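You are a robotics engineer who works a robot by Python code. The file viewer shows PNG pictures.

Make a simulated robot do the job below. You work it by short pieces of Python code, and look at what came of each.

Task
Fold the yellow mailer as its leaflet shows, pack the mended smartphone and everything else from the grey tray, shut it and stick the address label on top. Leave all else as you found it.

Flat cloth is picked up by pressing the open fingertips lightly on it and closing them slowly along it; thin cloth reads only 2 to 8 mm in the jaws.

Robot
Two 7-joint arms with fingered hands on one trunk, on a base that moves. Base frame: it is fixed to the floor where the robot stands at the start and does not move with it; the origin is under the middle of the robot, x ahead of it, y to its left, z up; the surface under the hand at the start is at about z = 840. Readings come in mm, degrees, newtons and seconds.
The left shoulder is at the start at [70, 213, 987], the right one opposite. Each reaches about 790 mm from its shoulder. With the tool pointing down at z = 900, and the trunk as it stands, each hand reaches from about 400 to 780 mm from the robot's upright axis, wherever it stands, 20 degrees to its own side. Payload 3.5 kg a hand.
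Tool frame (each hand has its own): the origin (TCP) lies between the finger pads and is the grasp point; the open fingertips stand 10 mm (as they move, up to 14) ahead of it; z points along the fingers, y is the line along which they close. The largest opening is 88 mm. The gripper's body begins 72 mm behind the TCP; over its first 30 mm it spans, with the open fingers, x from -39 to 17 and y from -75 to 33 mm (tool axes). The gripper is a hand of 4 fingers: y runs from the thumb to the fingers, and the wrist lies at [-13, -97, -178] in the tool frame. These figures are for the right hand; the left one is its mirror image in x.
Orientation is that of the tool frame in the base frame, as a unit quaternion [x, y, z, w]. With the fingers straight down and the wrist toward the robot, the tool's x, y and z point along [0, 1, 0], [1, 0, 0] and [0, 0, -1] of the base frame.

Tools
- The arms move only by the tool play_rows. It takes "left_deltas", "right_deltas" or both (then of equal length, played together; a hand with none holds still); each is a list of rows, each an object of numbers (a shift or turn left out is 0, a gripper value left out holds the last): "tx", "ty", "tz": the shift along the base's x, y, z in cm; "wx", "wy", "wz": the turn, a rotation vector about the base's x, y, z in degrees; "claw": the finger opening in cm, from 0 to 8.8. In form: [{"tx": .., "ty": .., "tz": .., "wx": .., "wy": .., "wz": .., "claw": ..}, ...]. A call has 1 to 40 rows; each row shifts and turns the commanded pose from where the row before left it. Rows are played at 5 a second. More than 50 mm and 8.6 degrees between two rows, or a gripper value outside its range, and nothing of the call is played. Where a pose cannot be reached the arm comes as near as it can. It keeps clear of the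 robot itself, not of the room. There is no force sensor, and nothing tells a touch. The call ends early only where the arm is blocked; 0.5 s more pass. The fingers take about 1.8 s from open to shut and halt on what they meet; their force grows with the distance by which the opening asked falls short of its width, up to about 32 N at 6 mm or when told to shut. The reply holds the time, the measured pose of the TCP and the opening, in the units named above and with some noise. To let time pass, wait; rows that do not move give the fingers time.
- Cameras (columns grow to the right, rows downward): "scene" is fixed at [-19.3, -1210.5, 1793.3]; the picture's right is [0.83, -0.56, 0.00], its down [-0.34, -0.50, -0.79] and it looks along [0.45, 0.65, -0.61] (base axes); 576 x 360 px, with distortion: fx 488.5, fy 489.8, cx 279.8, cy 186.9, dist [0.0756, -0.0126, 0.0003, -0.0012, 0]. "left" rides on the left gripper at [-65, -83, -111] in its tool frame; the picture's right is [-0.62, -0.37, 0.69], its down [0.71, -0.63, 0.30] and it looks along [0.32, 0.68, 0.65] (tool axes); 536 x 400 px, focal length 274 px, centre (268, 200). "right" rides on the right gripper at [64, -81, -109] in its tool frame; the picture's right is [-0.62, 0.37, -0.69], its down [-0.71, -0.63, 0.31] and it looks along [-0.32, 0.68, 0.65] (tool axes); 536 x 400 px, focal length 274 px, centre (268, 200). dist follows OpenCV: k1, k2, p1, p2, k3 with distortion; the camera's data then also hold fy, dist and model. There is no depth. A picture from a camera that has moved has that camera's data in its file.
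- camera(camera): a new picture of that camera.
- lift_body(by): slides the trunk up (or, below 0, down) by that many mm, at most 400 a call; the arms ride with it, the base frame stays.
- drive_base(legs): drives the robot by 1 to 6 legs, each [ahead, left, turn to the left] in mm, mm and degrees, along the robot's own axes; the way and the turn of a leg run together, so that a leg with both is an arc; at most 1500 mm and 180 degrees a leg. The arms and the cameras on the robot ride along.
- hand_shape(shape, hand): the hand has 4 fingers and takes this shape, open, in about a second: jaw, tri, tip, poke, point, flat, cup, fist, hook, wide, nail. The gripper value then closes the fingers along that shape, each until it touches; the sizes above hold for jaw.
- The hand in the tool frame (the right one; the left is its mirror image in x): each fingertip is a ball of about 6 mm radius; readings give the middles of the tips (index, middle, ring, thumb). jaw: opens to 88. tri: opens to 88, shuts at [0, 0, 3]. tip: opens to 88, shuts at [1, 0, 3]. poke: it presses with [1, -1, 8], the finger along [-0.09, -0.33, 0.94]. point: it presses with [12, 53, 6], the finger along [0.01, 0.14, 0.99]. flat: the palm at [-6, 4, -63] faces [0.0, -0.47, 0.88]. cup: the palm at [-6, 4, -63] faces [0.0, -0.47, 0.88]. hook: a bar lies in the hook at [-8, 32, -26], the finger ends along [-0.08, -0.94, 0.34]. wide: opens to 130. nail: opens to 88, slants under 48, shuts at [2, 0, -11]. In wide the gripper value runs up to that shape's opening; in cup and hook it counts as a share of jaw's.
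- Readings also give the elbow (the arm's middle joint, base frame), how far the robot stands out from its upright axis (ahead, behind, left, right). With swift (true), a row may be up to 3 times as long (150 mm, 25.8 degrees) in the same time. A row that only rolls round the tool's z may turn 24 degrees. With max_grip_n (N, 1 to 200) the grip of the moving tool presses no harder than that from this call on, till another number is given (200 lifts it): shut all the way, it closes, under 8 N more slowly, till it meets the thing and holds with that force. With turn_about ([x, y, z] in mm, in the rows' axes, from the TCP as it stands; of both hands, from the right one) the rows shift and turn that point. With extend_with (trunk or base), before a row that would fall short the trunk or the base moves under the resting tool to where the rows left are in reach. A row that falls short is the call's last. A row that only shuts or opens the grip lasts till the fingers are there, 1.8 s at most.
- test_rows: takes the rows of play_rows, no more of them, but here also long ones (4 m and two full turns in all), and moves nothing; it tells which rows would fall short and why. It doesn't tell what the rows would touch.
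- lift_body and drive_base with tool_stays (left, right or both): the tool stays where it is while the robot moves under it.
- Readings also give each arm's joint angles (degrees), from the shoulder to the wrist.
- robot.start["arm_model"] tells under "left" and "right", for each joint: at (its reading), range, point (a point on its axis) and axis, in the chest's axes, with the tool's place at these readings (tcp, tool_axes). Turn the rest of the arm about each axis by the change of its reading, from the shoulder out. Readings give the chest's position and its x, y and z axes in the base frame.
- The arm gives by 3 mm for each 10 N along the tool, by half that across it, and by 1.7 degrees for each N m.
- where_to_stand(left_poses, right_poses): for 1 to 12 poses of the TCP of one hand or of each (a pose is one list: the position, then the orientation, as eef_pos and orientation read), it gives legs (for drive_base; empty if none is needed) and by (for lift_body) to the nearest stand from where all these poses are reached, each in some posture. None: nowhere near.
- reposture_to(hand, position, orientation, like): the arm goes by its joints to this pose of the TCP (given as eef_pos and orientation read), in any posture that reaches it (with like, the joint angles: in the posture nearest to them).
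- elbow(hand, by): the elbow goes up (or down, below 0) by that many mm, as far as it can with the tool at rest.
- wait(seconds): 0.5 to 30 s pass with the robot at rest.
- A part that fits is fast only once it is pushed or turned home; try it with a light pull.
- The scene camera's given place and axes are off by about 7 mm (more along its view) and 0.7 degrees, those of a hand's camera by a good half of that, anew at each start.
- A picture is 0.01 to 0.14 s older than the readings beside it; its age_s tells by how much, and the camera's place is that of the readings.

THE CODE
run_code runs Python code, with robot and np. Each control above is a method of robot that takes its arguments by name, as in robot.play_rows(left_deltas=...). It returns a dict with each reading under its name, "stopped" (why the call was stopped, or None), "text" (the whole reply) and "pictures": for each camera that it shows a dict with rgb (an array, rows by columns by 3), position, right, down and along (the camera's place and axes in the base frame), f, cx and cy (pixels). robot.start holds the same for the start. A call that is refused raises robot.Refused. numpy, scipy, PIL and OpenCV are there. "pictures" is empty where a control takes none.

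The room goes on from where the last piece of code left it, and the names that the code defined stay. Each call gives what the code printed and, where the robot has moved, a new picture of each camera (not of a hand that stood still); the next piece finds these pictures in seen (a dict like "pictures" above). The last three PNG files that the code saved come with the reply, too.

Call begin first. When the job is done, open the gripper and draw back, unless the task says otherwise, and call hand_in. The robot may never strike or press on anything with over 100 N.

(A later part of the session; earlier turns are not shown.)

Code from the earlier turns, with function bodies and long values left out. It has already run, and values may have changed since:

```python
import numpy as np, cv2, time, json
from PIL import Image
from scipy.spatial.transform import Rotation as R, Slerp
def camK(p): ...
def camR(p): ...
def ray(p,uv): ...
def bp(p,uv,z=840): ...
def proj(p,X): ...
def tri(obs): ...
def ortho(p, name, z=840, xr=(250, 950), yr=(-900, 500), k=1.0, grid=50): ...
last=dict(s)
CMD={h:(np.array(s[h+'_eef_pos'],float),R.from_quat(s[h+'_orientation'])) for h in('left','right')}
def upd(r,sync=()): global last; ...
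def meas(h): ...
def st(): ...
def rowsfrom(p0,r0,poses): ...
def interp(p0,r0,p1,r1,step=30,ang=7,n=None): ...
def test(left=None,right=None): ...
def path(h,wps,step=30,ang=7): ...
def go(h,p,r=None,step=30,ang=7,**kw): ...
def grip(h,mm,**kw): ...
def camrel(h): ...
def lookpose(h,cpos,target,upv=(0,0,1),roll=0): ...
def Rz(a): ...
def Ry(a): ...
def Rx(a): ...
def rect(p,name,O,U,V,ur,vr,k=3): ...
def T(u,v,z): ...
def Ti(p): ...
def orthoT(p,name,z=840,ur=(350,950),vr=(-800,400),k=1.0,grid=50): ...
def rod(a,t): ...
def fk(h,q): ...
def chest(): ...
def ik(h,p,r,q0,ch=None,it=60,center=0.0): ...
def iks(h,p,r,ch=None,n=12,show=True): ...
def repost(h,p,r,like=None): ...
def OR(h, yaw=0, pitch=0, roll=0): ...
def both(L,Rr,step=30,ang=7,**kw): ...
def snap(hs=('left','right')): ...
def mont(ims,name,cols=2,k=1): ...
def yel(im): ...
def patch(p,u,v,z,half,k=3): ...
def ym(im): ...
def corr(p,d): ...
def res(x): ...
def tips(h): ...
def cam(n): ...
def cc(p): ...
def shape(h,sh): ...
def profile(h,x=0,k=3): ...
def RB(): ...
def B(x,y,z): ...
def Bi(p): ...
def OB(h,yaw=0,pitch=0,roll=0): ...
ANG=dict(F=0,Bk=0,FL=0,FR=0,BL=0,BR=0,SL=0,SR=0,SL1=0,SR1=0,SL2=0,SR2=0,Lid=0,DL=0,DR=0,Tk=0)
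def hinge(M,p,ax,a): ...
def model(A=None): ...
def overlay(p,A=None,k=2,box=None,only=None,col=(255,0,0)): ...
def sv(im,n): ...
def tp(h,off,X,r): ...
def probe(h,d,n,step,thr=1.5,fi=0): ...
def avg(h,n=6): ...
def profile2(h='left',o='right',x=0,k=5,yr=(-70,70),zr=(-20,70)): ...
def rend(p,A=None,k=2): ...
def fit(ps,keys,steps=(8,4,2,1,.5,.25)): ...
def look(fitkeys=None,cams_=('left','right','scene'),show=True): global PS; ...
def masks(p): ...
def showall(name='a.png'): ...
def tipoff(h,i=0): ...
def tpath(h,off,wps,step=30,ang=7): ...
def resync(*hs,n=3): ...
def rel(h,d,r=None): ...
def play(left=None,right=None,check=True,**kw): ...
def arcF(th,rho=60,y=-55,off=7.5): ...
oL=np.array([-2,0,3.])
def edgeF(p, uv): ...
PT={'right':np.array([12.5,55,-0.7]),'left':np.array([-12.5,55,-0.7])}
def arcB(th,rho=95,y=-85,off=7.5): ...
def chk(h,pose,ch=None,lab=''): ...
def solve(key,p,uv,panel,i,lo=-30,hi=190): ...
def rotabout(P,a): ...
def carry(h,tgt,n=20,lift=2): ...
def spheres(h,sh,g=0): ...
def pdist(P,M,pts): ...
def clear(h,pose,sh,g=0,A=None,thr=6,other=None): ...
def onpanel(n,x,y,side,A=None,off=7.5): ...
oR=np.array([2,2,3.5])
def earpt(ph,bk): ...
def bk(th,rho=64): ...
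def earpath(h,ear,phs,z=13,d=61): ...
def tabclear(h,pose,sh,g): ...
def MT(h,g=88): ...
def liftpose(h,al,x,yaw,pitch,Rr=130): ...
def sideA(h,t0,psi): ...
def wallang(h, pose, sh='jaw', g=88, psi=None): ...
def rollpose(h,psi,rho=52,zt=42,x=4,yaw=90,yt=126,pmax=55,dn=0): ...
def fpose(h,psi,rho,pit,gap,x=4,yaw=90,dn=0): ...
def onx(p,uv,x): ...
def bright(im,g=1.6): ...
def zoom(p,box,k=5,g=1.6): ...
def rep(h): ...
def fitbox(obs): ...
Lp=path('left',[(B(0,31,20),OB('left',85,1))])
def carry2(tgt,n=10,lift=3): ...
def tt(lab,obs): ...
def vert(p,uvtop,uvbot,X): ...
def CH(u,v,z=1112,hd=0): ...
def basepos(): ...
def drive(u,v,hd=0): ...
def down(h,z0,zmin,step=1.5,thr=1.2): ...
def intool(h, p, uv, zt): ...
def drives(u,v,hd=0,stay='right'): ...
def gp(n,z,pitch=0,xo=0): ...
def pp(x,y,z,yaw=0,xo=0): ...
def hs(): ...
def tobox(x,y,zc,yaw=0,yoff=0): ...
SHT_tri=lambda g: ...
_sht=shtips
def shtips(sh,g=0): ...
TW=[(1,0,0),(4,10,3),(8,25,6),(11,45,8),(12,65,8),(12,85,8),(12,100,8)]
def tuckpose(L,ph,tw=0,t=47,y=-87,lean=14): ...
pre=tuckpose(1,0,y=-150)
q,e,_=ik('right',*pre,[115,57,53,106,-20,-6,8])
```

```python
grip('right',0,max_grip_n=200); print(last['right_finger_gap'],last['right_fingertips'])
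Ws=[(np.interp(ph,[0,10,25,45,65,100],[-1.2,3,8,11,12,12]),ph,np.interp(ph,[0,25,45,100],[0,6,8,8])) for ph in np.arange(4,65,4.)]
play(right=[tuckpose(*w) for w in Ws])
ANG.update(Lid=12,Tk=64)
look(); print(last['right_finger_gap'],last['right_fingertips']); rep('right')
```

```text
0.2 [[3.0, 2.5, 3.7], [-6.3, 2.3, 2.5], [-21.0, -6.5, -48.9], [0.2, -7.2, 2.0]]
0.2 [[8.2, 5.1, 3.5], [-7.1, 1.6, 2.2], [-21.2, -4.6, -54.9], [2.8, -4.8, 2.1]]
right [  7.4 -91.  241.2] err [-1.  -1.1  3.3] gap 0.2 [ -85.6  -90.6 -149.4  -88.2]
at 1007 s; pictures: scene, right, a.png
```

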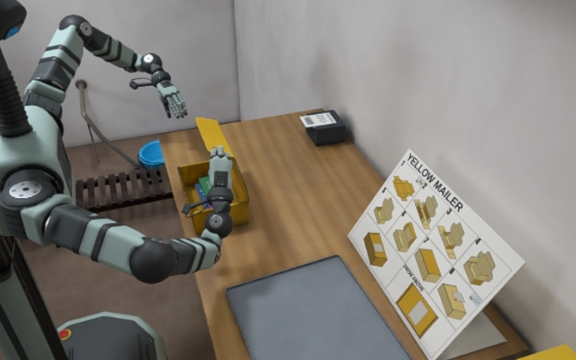

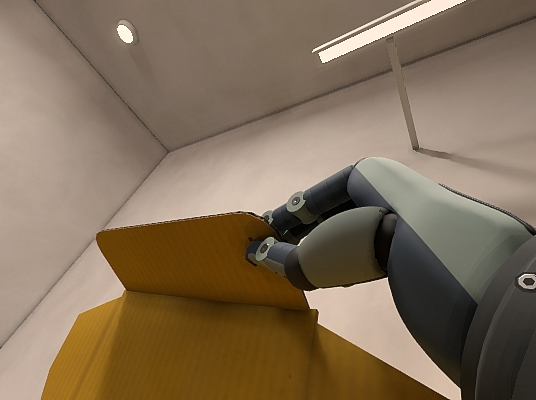

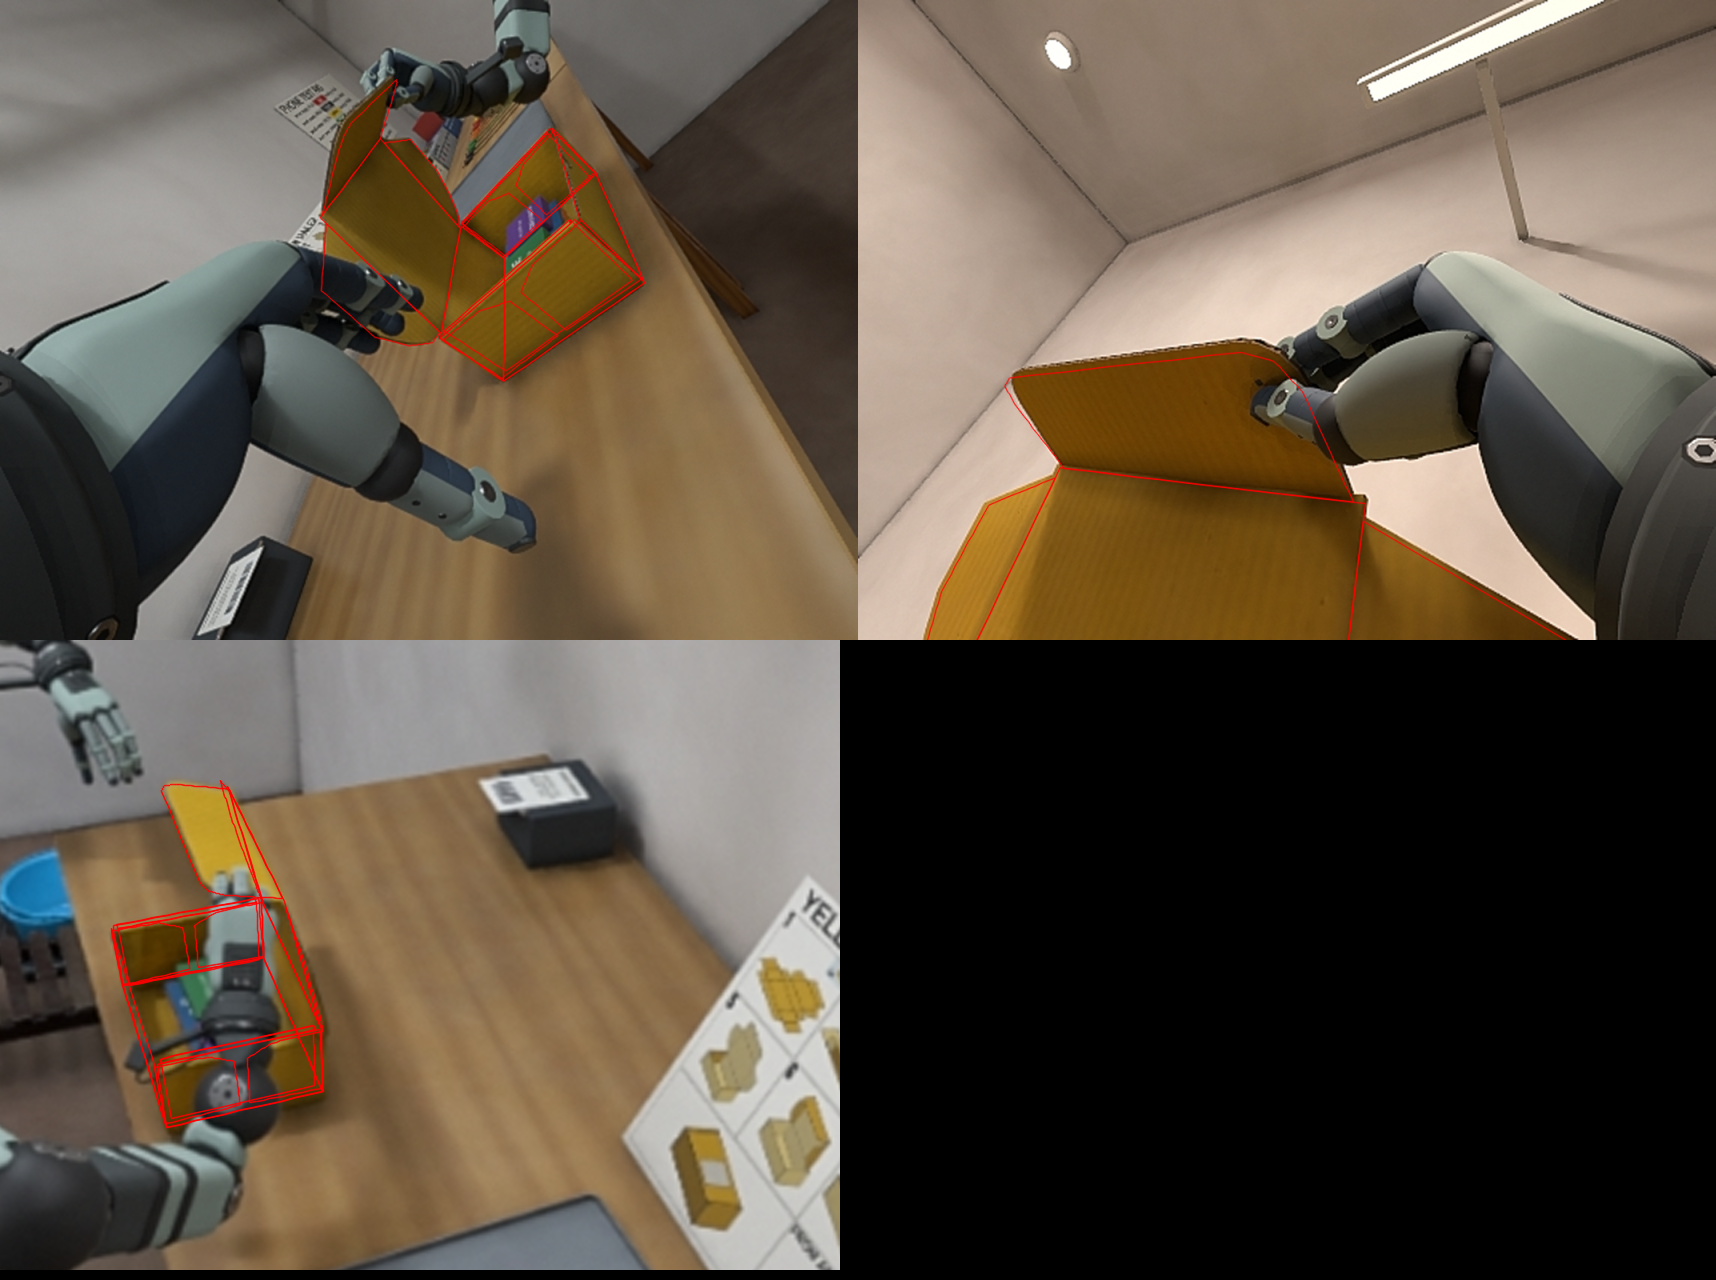

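```python
Ws=[(12,ph,8) for ph in np.arange(68,103,4.)]
back=[(np.interp(ph,[64,100],[2,12]),ph,np.interp(ph,[64,100],[0,8])) for ph in np.arange(94,63,-6.)]
play(right=[tuckpose(*w) for w in Ws+[Ws[-1]]+back])
grip('right',45)
go('right',*tuckpose(2,64,y=-170))
ANG.update(Lid=1,Tk=62)
look()
```

```text
Traceback (most recent call last):
  File "code153", line 3, in <module>
    play(right=[tuckpose(*w) for w in Ws+[Ws[-1]]+back])
    ~~~~^^^^^^^^^^^^^^^^^^^^^^^^^^^^^^^^^^^^^^^^^^^^^^^^
  File "code31", line 13, in play
    ok=_play(left,right,**kw)
  File "code12", line 9, in play
    r=robot.play_rows(**args,**kw); upd(r)
Refused: row 11 steps farther than a row can; nothing moved
at 1007 s; pictures: scene
```

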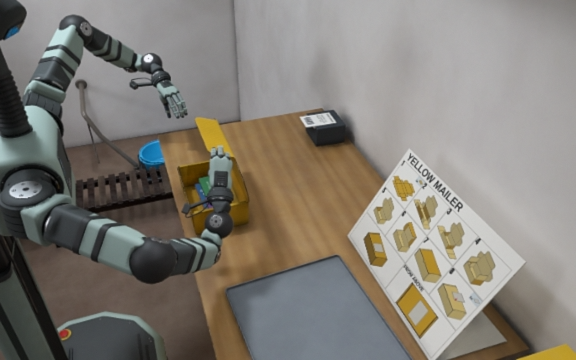

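```python
Ws=[(12,ph,8) for ph in np.arange(68,104,4.4)]
back=[(np.interp(ph,[64,103],[2,12]),ph,np.interp(ph,[64,103],[0,8])) for ph in np.arange(99,63,-5.)]
play(right=[tuckpose(*w) for w in Ws+[Ws[-1]]+back])
grip('right',45)
go('right',*tuckpose(2,64,y=-170))
ANG.update(Lid=1,Tk=62)
look()
```

```text
at 1014 s; pictures: scene, right, a.png
```

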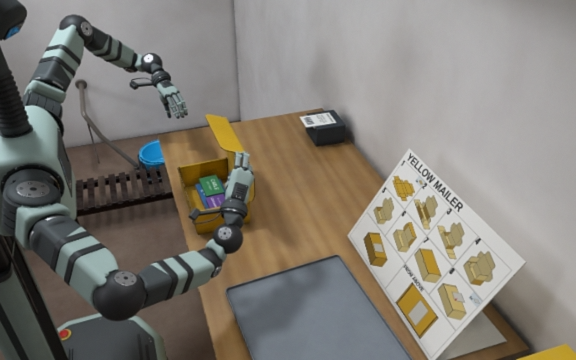

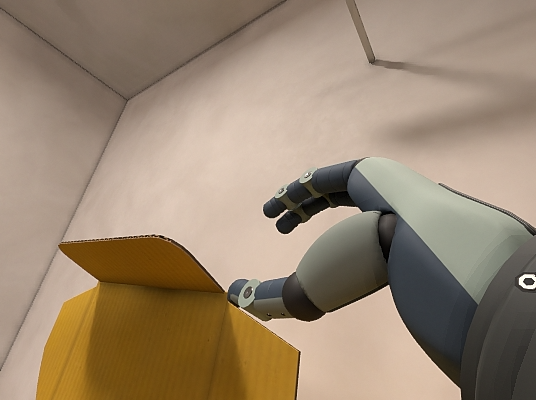

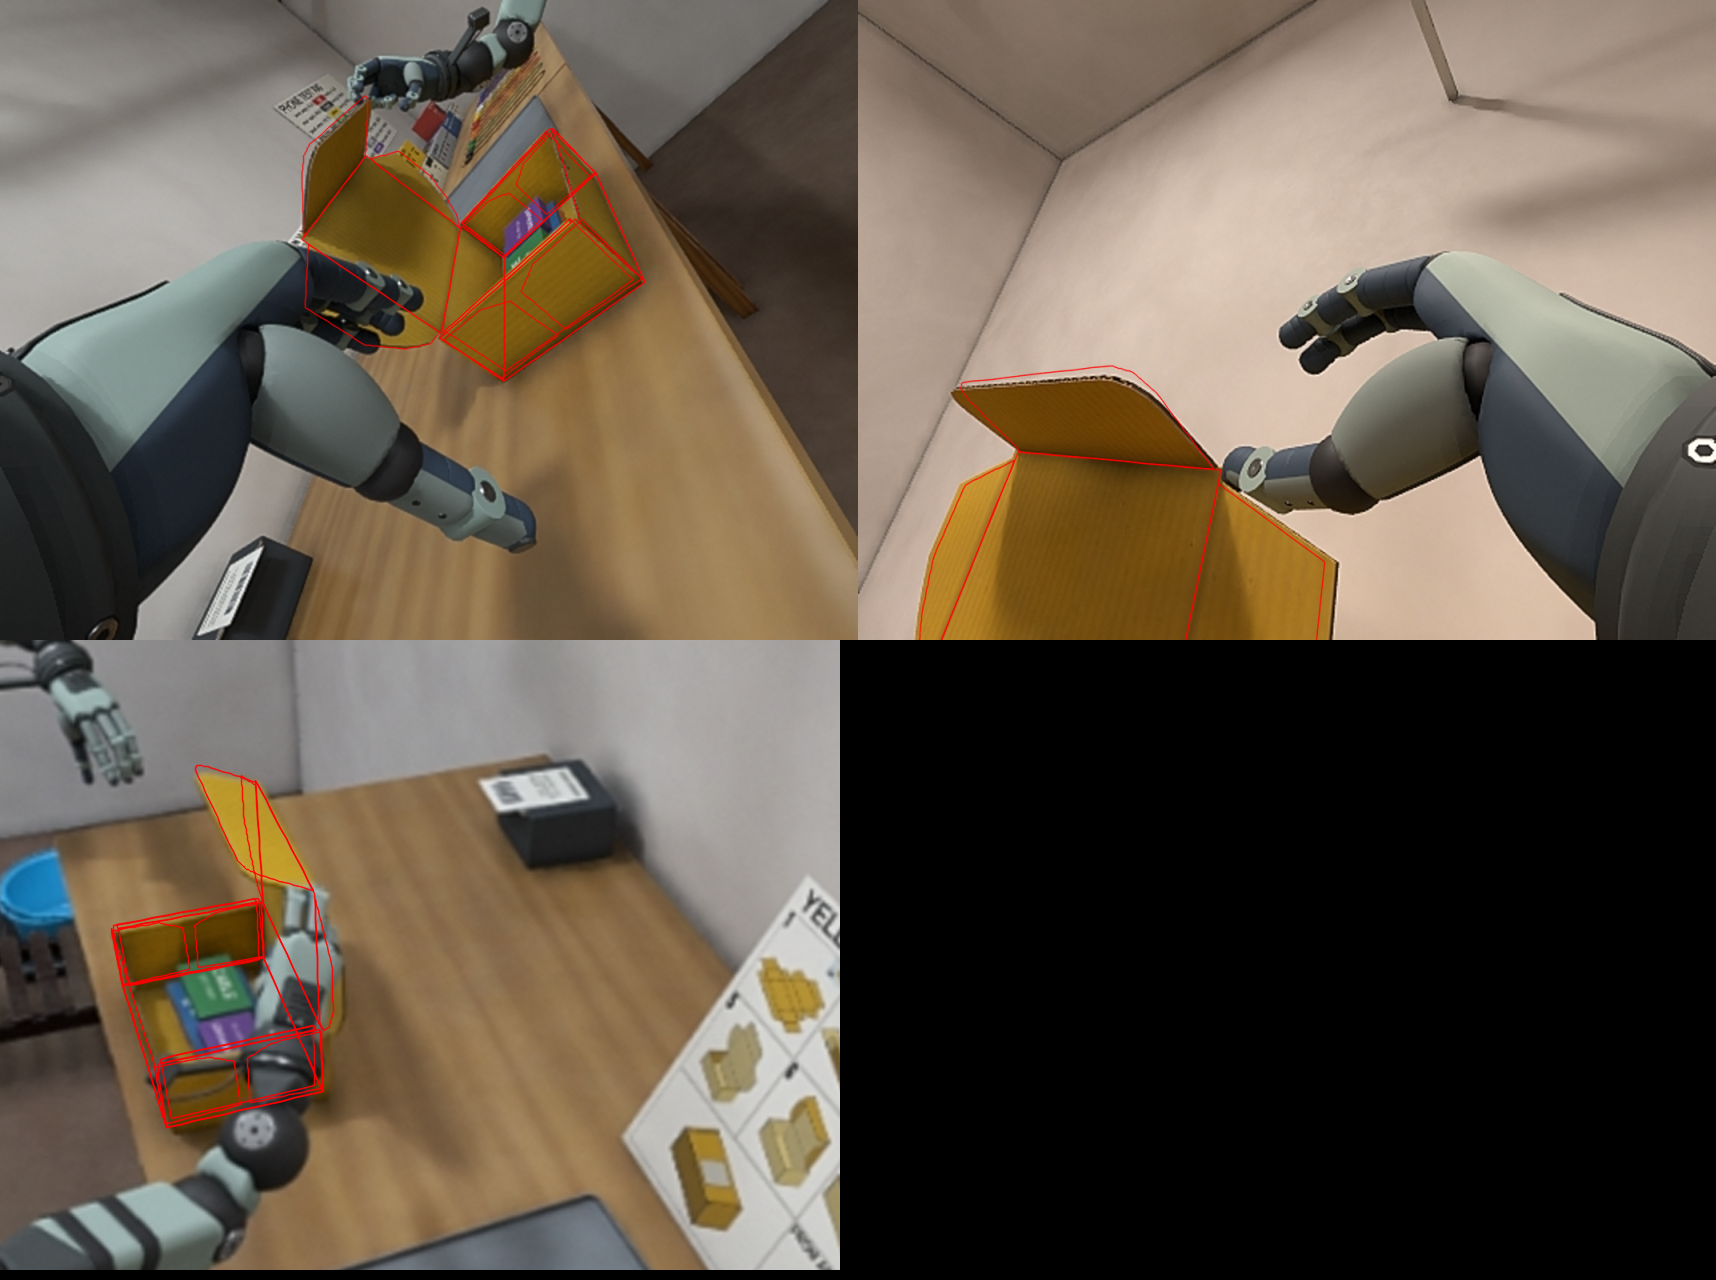

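```python
ANG.update(Tk=67,DR=2)
def flappath(h,phs,z=148,w=56):
    g=1 if h=='left' else -1;out=[]
    for ph in phs:
        a=np.radians(ph);d=np.interp(ph,[0,15,30,50,70,90,100],[0,4,8,7,4,1,0])
        X=B(81-d-w*np.sin(a)+7.5*np.cos(a),g*(108.5+w*np.cos(a)+7.5*np.sin(a)),z)
        out.append(tp(h,PT[h],X,OB(h,np.interp(ph,[-20,45,100],[88,85,72]),25)))
    return out
print(oL,oR)
hold=tp('left',oL,B(3,20,41),OB('left',25,12))
print('hold',clear('left',hold,'poke',0,{'Lid':22},thr=15)); chk('left',hold)
phs=[-20,0,15,30,50,70,90,102]
for ph,ps in zip(phs,flappath('right',phs)):
    print(ph,np.round(Bi(ps[0]+ps[1].apply(PT['right']))),clear('right',ps,'point',0,{'DR':ph,'Lid':1+np.interp(ph,[0,15,30,50,70,90,100],[0,4,8,7,4,1,0])/69*57},other=('left',hold,'poke',0)))
for ps in flappath('right',[-20,50,102]): chk('right',ps)
```

```text
[-2.  0.  3.] [2.  2.  3.5]
hold {}
 left [([110, 30, 59, 121, 38, 38, -35], 23, [317, 319, 1198])]
-20 [ 107. -159.  148.] {'DR:f0': -3, 'DR:tip0': 0}
0 [  88. -164.  148.] {'DR:f0': 0, 'DR:tip0': 0}
15 [  70. -165.  148.] {'DR:f0': 2, 'DR:tip0': 0}
30 [  51. -161.  148.] {'DR:f0': 3, 'DR:tip0': 1}
50 [  36. -150.  148.] {'DR:f0': 4, 'DR:tip0': 1}
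70 [  27. -135.  148.] {'DR:f0': 5, 'DR:tip0': 0}
90 [  24. -116.  148.] {'DR:f0': 5, 'DR:tip0': 0}
102 [  25. -104.  148.] {'DR:f0': 5, 'DR:tip0': 1}
 right [([97, 33, 49, 42, -30, -76, -75], 39, [321, -374, 1132])]
 right [([122, 39, 18, 80, -41, -51, -74], 43, [275, -413, 1217])]
 right [([127, 49, 30, 103, -11, -30, -86], 41, [239, -445, 1222])]
at 1014 s; pictures: none, as the robot has not moved
```

```python
go('right',CMD['right'][0]+RB().apply([-10,-110,0]))
shape('right','point'); shape('left','poke')
ps=tp('right',PT['right'],B(105,-235,160),OB('right',88,25))
q,e,_=ik('right',*ps,[110,45,45,60,-20,-65,-80]);print(q,e)
repost('right',*ps,like=q)
Lp=tpath('left',oL,[(B(-60,150,135),OB('left',35,12)),(B(-20,20,115),OB('left',25,12)),(B(3,20,52),OB('left',25,12))])
print([c for c in[clear('left',p,'poke',0,thr=10) for p in Lp] if c])
play(left=Lp)
for i in range(8):
    go('left',CMD['left'][0]-[0,0,2]); e=meas('left')[0][2]-CMD['left'][0][2]; print(round(e,1),Bi(tips('left')[0]))
    if e>3.2: break
play(right=path('right',flappath('right',[-20])))
look(); print(last['right_fingertips'][0])
```

```text
right point [[13.0, 56.9, -1.7], [-8.2, -7.1, -42.9], [-21.6, -8.3, -50.0], [16.2, 27.8, -22.3]] 0.0
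left poke [[-2.5, 4.0, 4.2], [8.5, -3.1, -34.7], [21.0, -6.1, -41.5], [-10.1, 0.9, -33.4]] 0.1
[ 93.1  33.8  58.6  26.1 -17.7 -93.1 -85.5] 0.001671909130767014
Traceback (most recent call last):
  File "code156", line 5, in <module>
    repost('right',*ps,like=q)
    ~~~~~~^^^^^^^^^^^^^^^^^^^^
  File "code11", line 5, in repost
    o=robot.reposture_to(hand=h,position=[float(x) for x in p],orientation=[float(x) for x in r.as_quat()],like=[float(x) for x in like]); upd(o)
Refused: it found no way there; nothing moved
at 1019 s; pictures: scene, right, left
```

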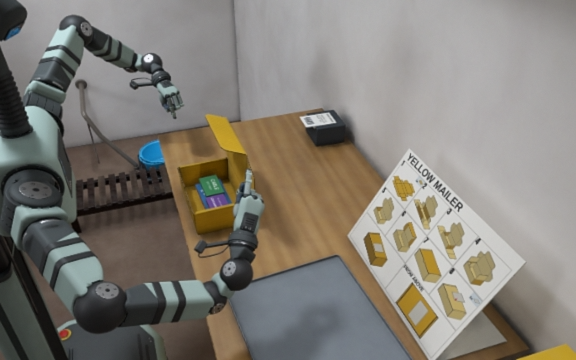

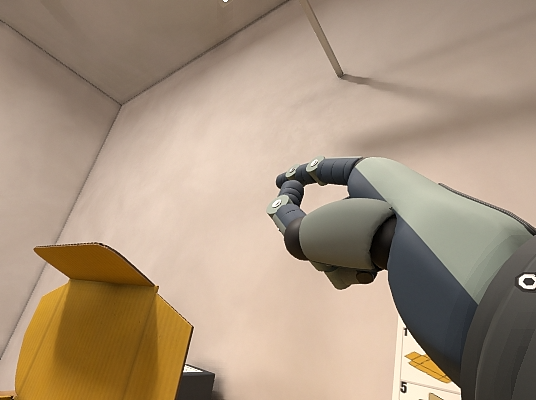

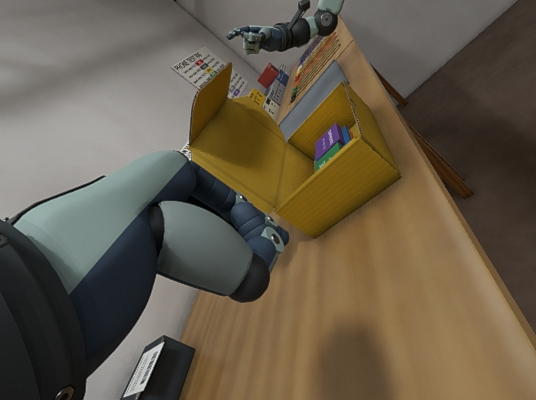

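```python
play(right=tpath('right',PT['right'],[(B(0,-250,200),OB('right',80,25))]))
drive(22,-40)
play(right=tpath('right',PT['right'],[(B(30,-215,160),OB('right',84,25)),(B(105,-205,150),OB('right',86,25))]))
Lp=tpath('left',oL,[(B(-60,150,135),OB('left',40,12)),(B(-20,20,115),OB('left',35,10)),(B(3,20,52),OB('left',35,10))])
print([c for c in[clear('left',p,'poke',0,thr=10) for p in Lp] if c],clear('left',Lp[-1],'poke',0,{'Lid':22},thr=20))
play(left=Lp)
for i in range(8):
    go('left',CMD['left'][0]-[0,0,2]); e=meas('left')[0][2]-CMD['left'][0][2]; print(round(e,1),Bi(tips('left')[0]))
    if e>3.2: break
play(right=path('right',flappath('right',[-20])))
look(); print(last['right_fingertips'][0]); st()
```

```text
base [ 19.6 -42.5  -0.2]
[] {'Tk:wrist': 8}
0.3 [ 4.4 18.6 49.5]
1.2 [ 4.4 19.1 48.4]
1.8 [ 3.5 18.6 47.5]
1.3 [ 2.5 19.9 46.3]
3.1 [ 3.1 19.5 46.1]
4.9 [ 1.8 20.4 46.3]
[12.4, 52.7, -0.1]
left [ 474.  -104.2  888.7] err [ 0.3 -1.   5.2] 0.4 gap 0.1 poke q [140.4, -9.5, 1.8, 127.4, -28.1, 30.2, -29.6] elb [321.2, 42.0, 1320.9]
right [ 522.1 -354.   963. ] err [-2.3  1.3 -1.6] 0.2 gap 80.5 point q [106.0, 40.4, 52.3, 65.1, -1.0, -65.6, -97.5] elb [204.7, -498.9, 1163.1]
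t 1032.9 base [7.8, -46.1, -15.2] chest [9.4, -46.2, 1116.0]
at 1033 s; pictures: scene, right, left, a.png
```

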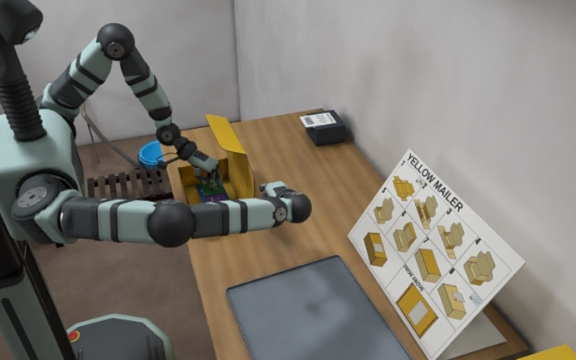

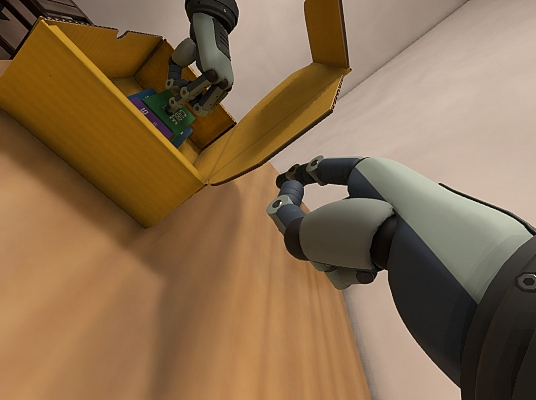

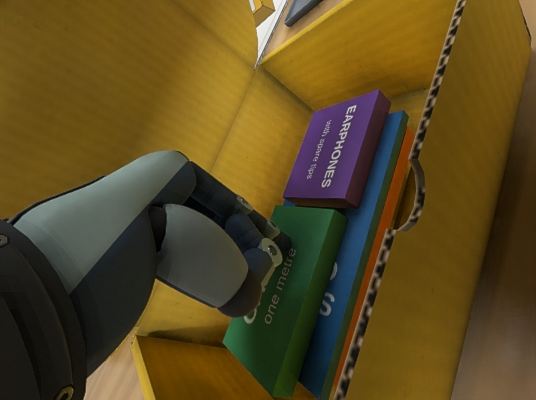

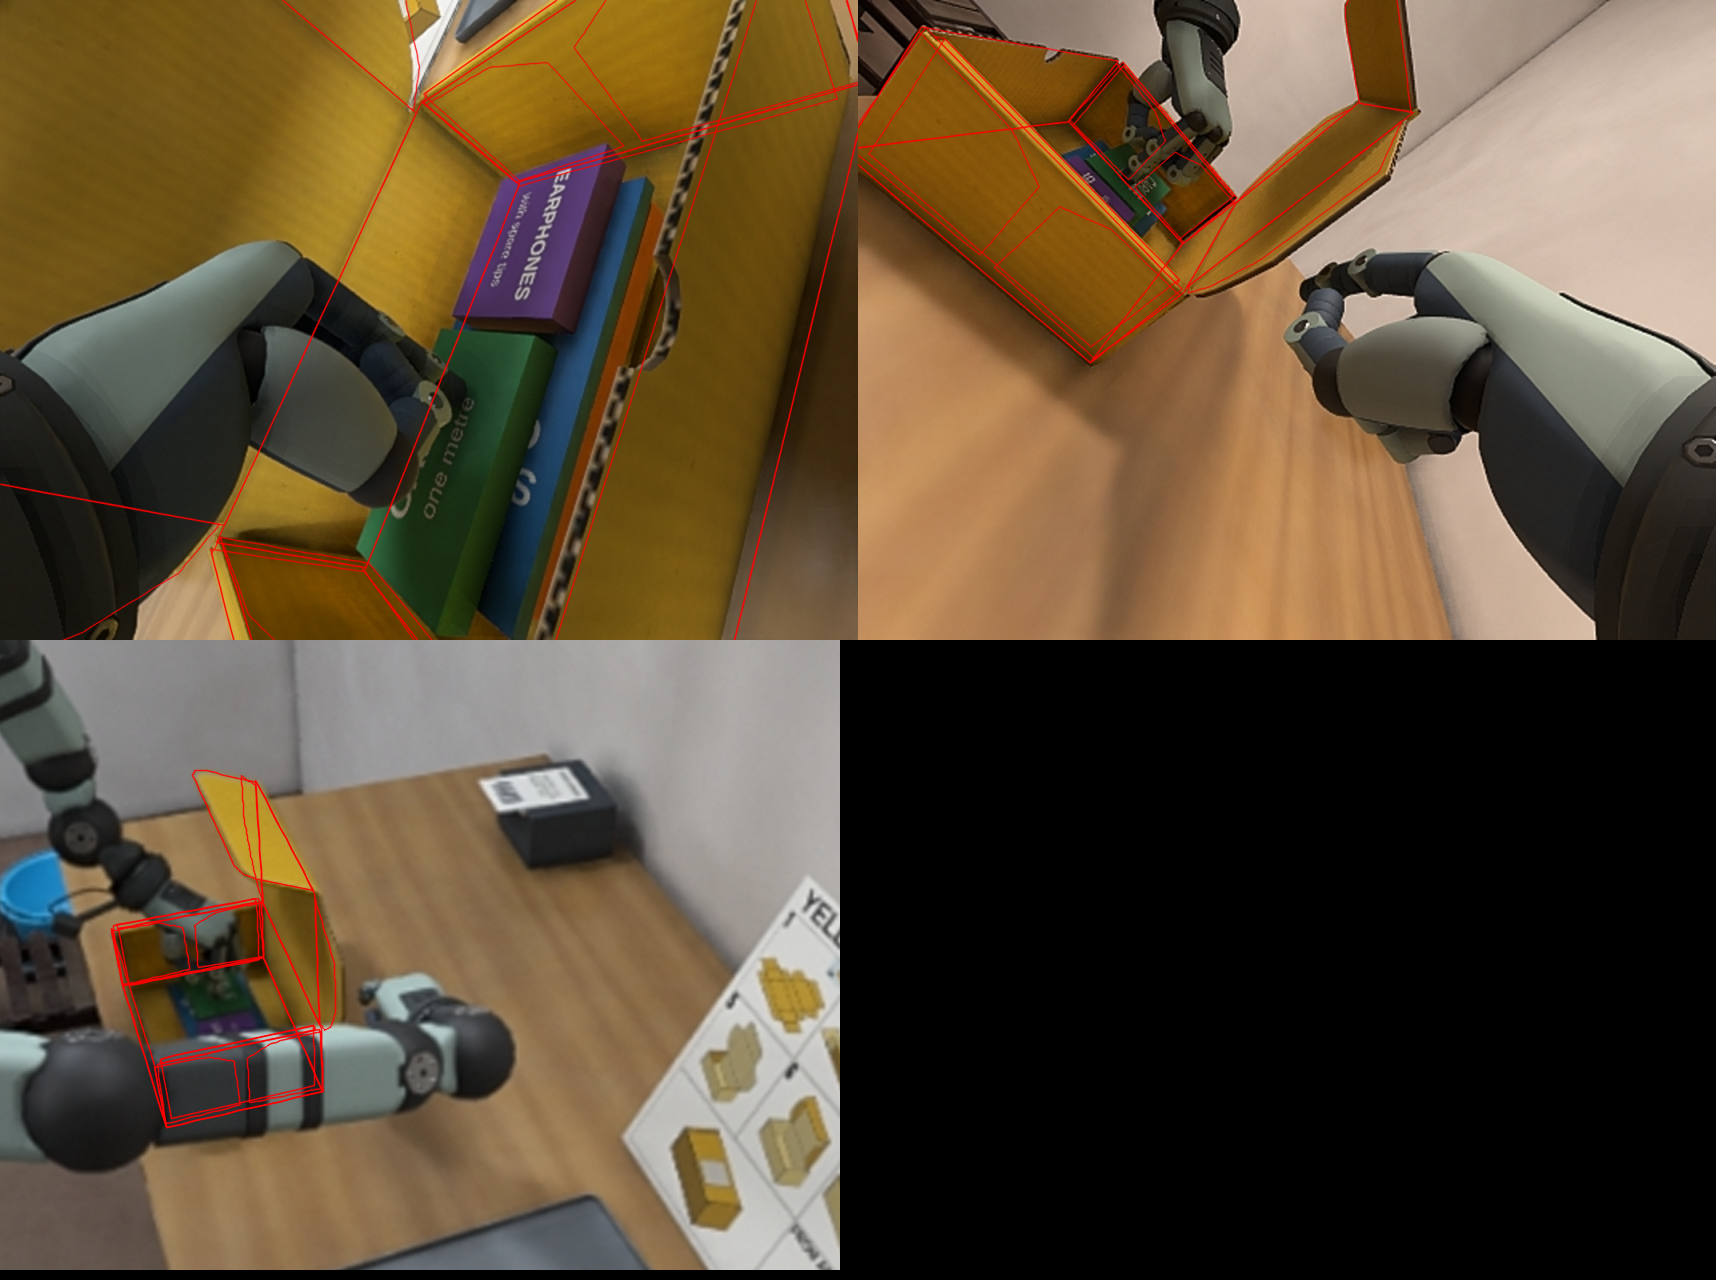

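```python
play(right=flappath('right',np.arange(-10,56,6.5)))
ANG.update(DR=52,Lid=8)
look(); rep('right')
```

```text
right [  37.8 -201.1  122.4] err [-1.4 -3.6 -1.7] gap 0.1 [-152.2 -227.8 -233.6 -186. ]
at 1036 s; pictures: scene, right, a.png
```

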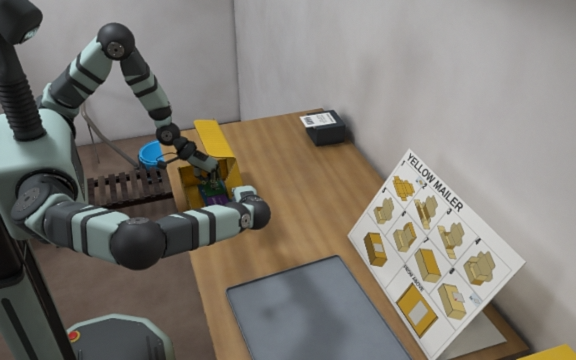

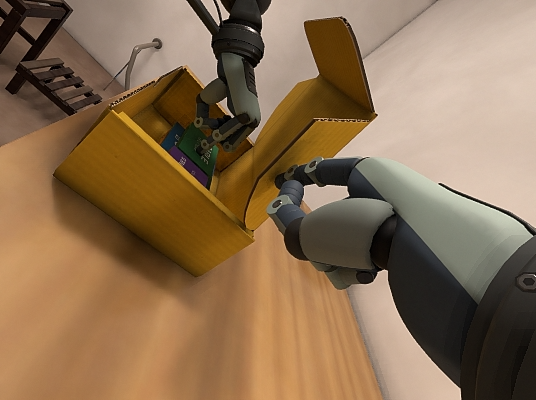

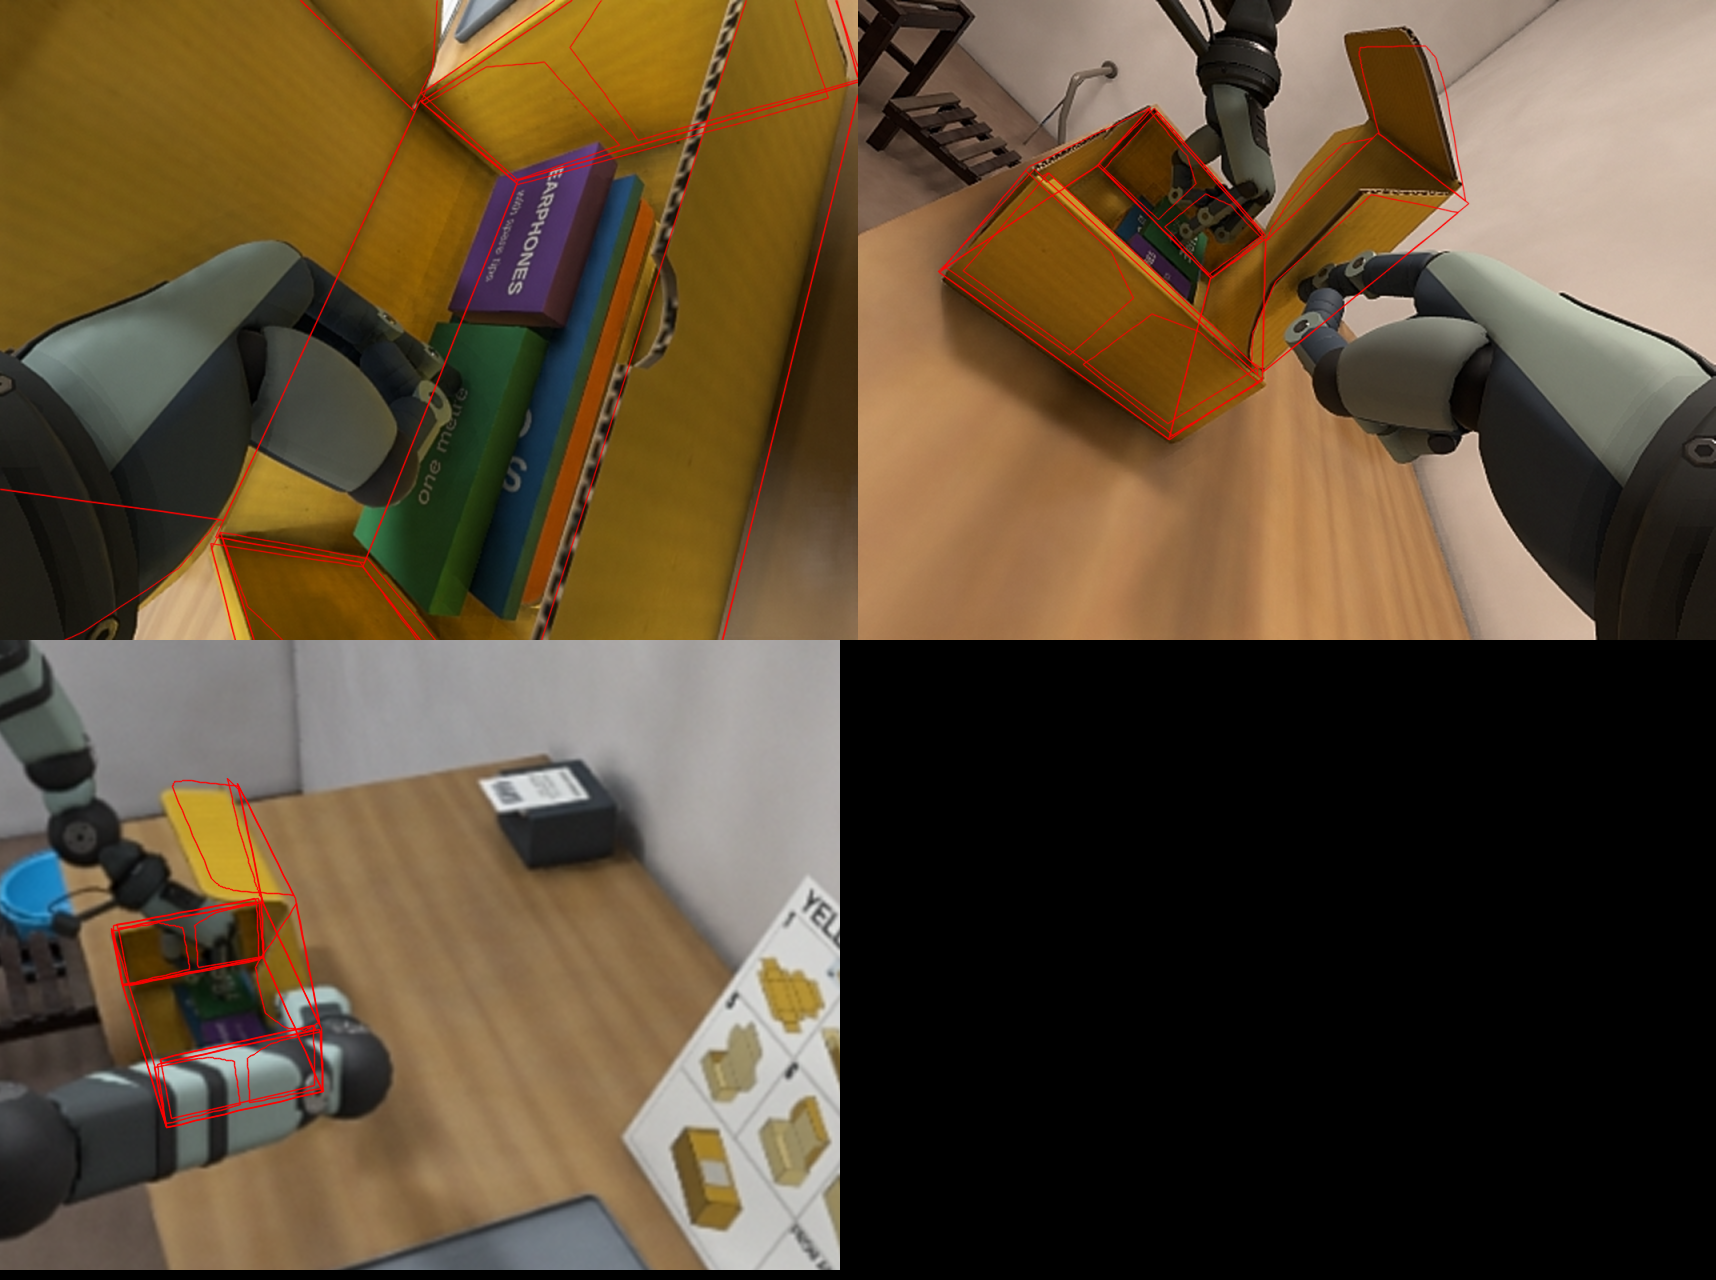

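```python
play(right=flappath('right',np.arange(62,105,7)))
ANG.update(DR=100,Lid=2)
look(); rep('right'); sv(np.array(Image.open('a.png')),'b.png')
play(right=path('right',flappath('right',[90,76,62,48])+[tp('right',PT['right'],B(30,-200,155),OB('right',80,25))]))
ANG.update(DR=64,Lid=2)
look()
```

```text
right [  21.2 -155.1  124.3] err [-0.2 -1.9  0.2] gap 0.1 [-104.5 -182.3 -190.2 -138. ]
at 1040 s; pictures: scene, right, b.png, a.png
```

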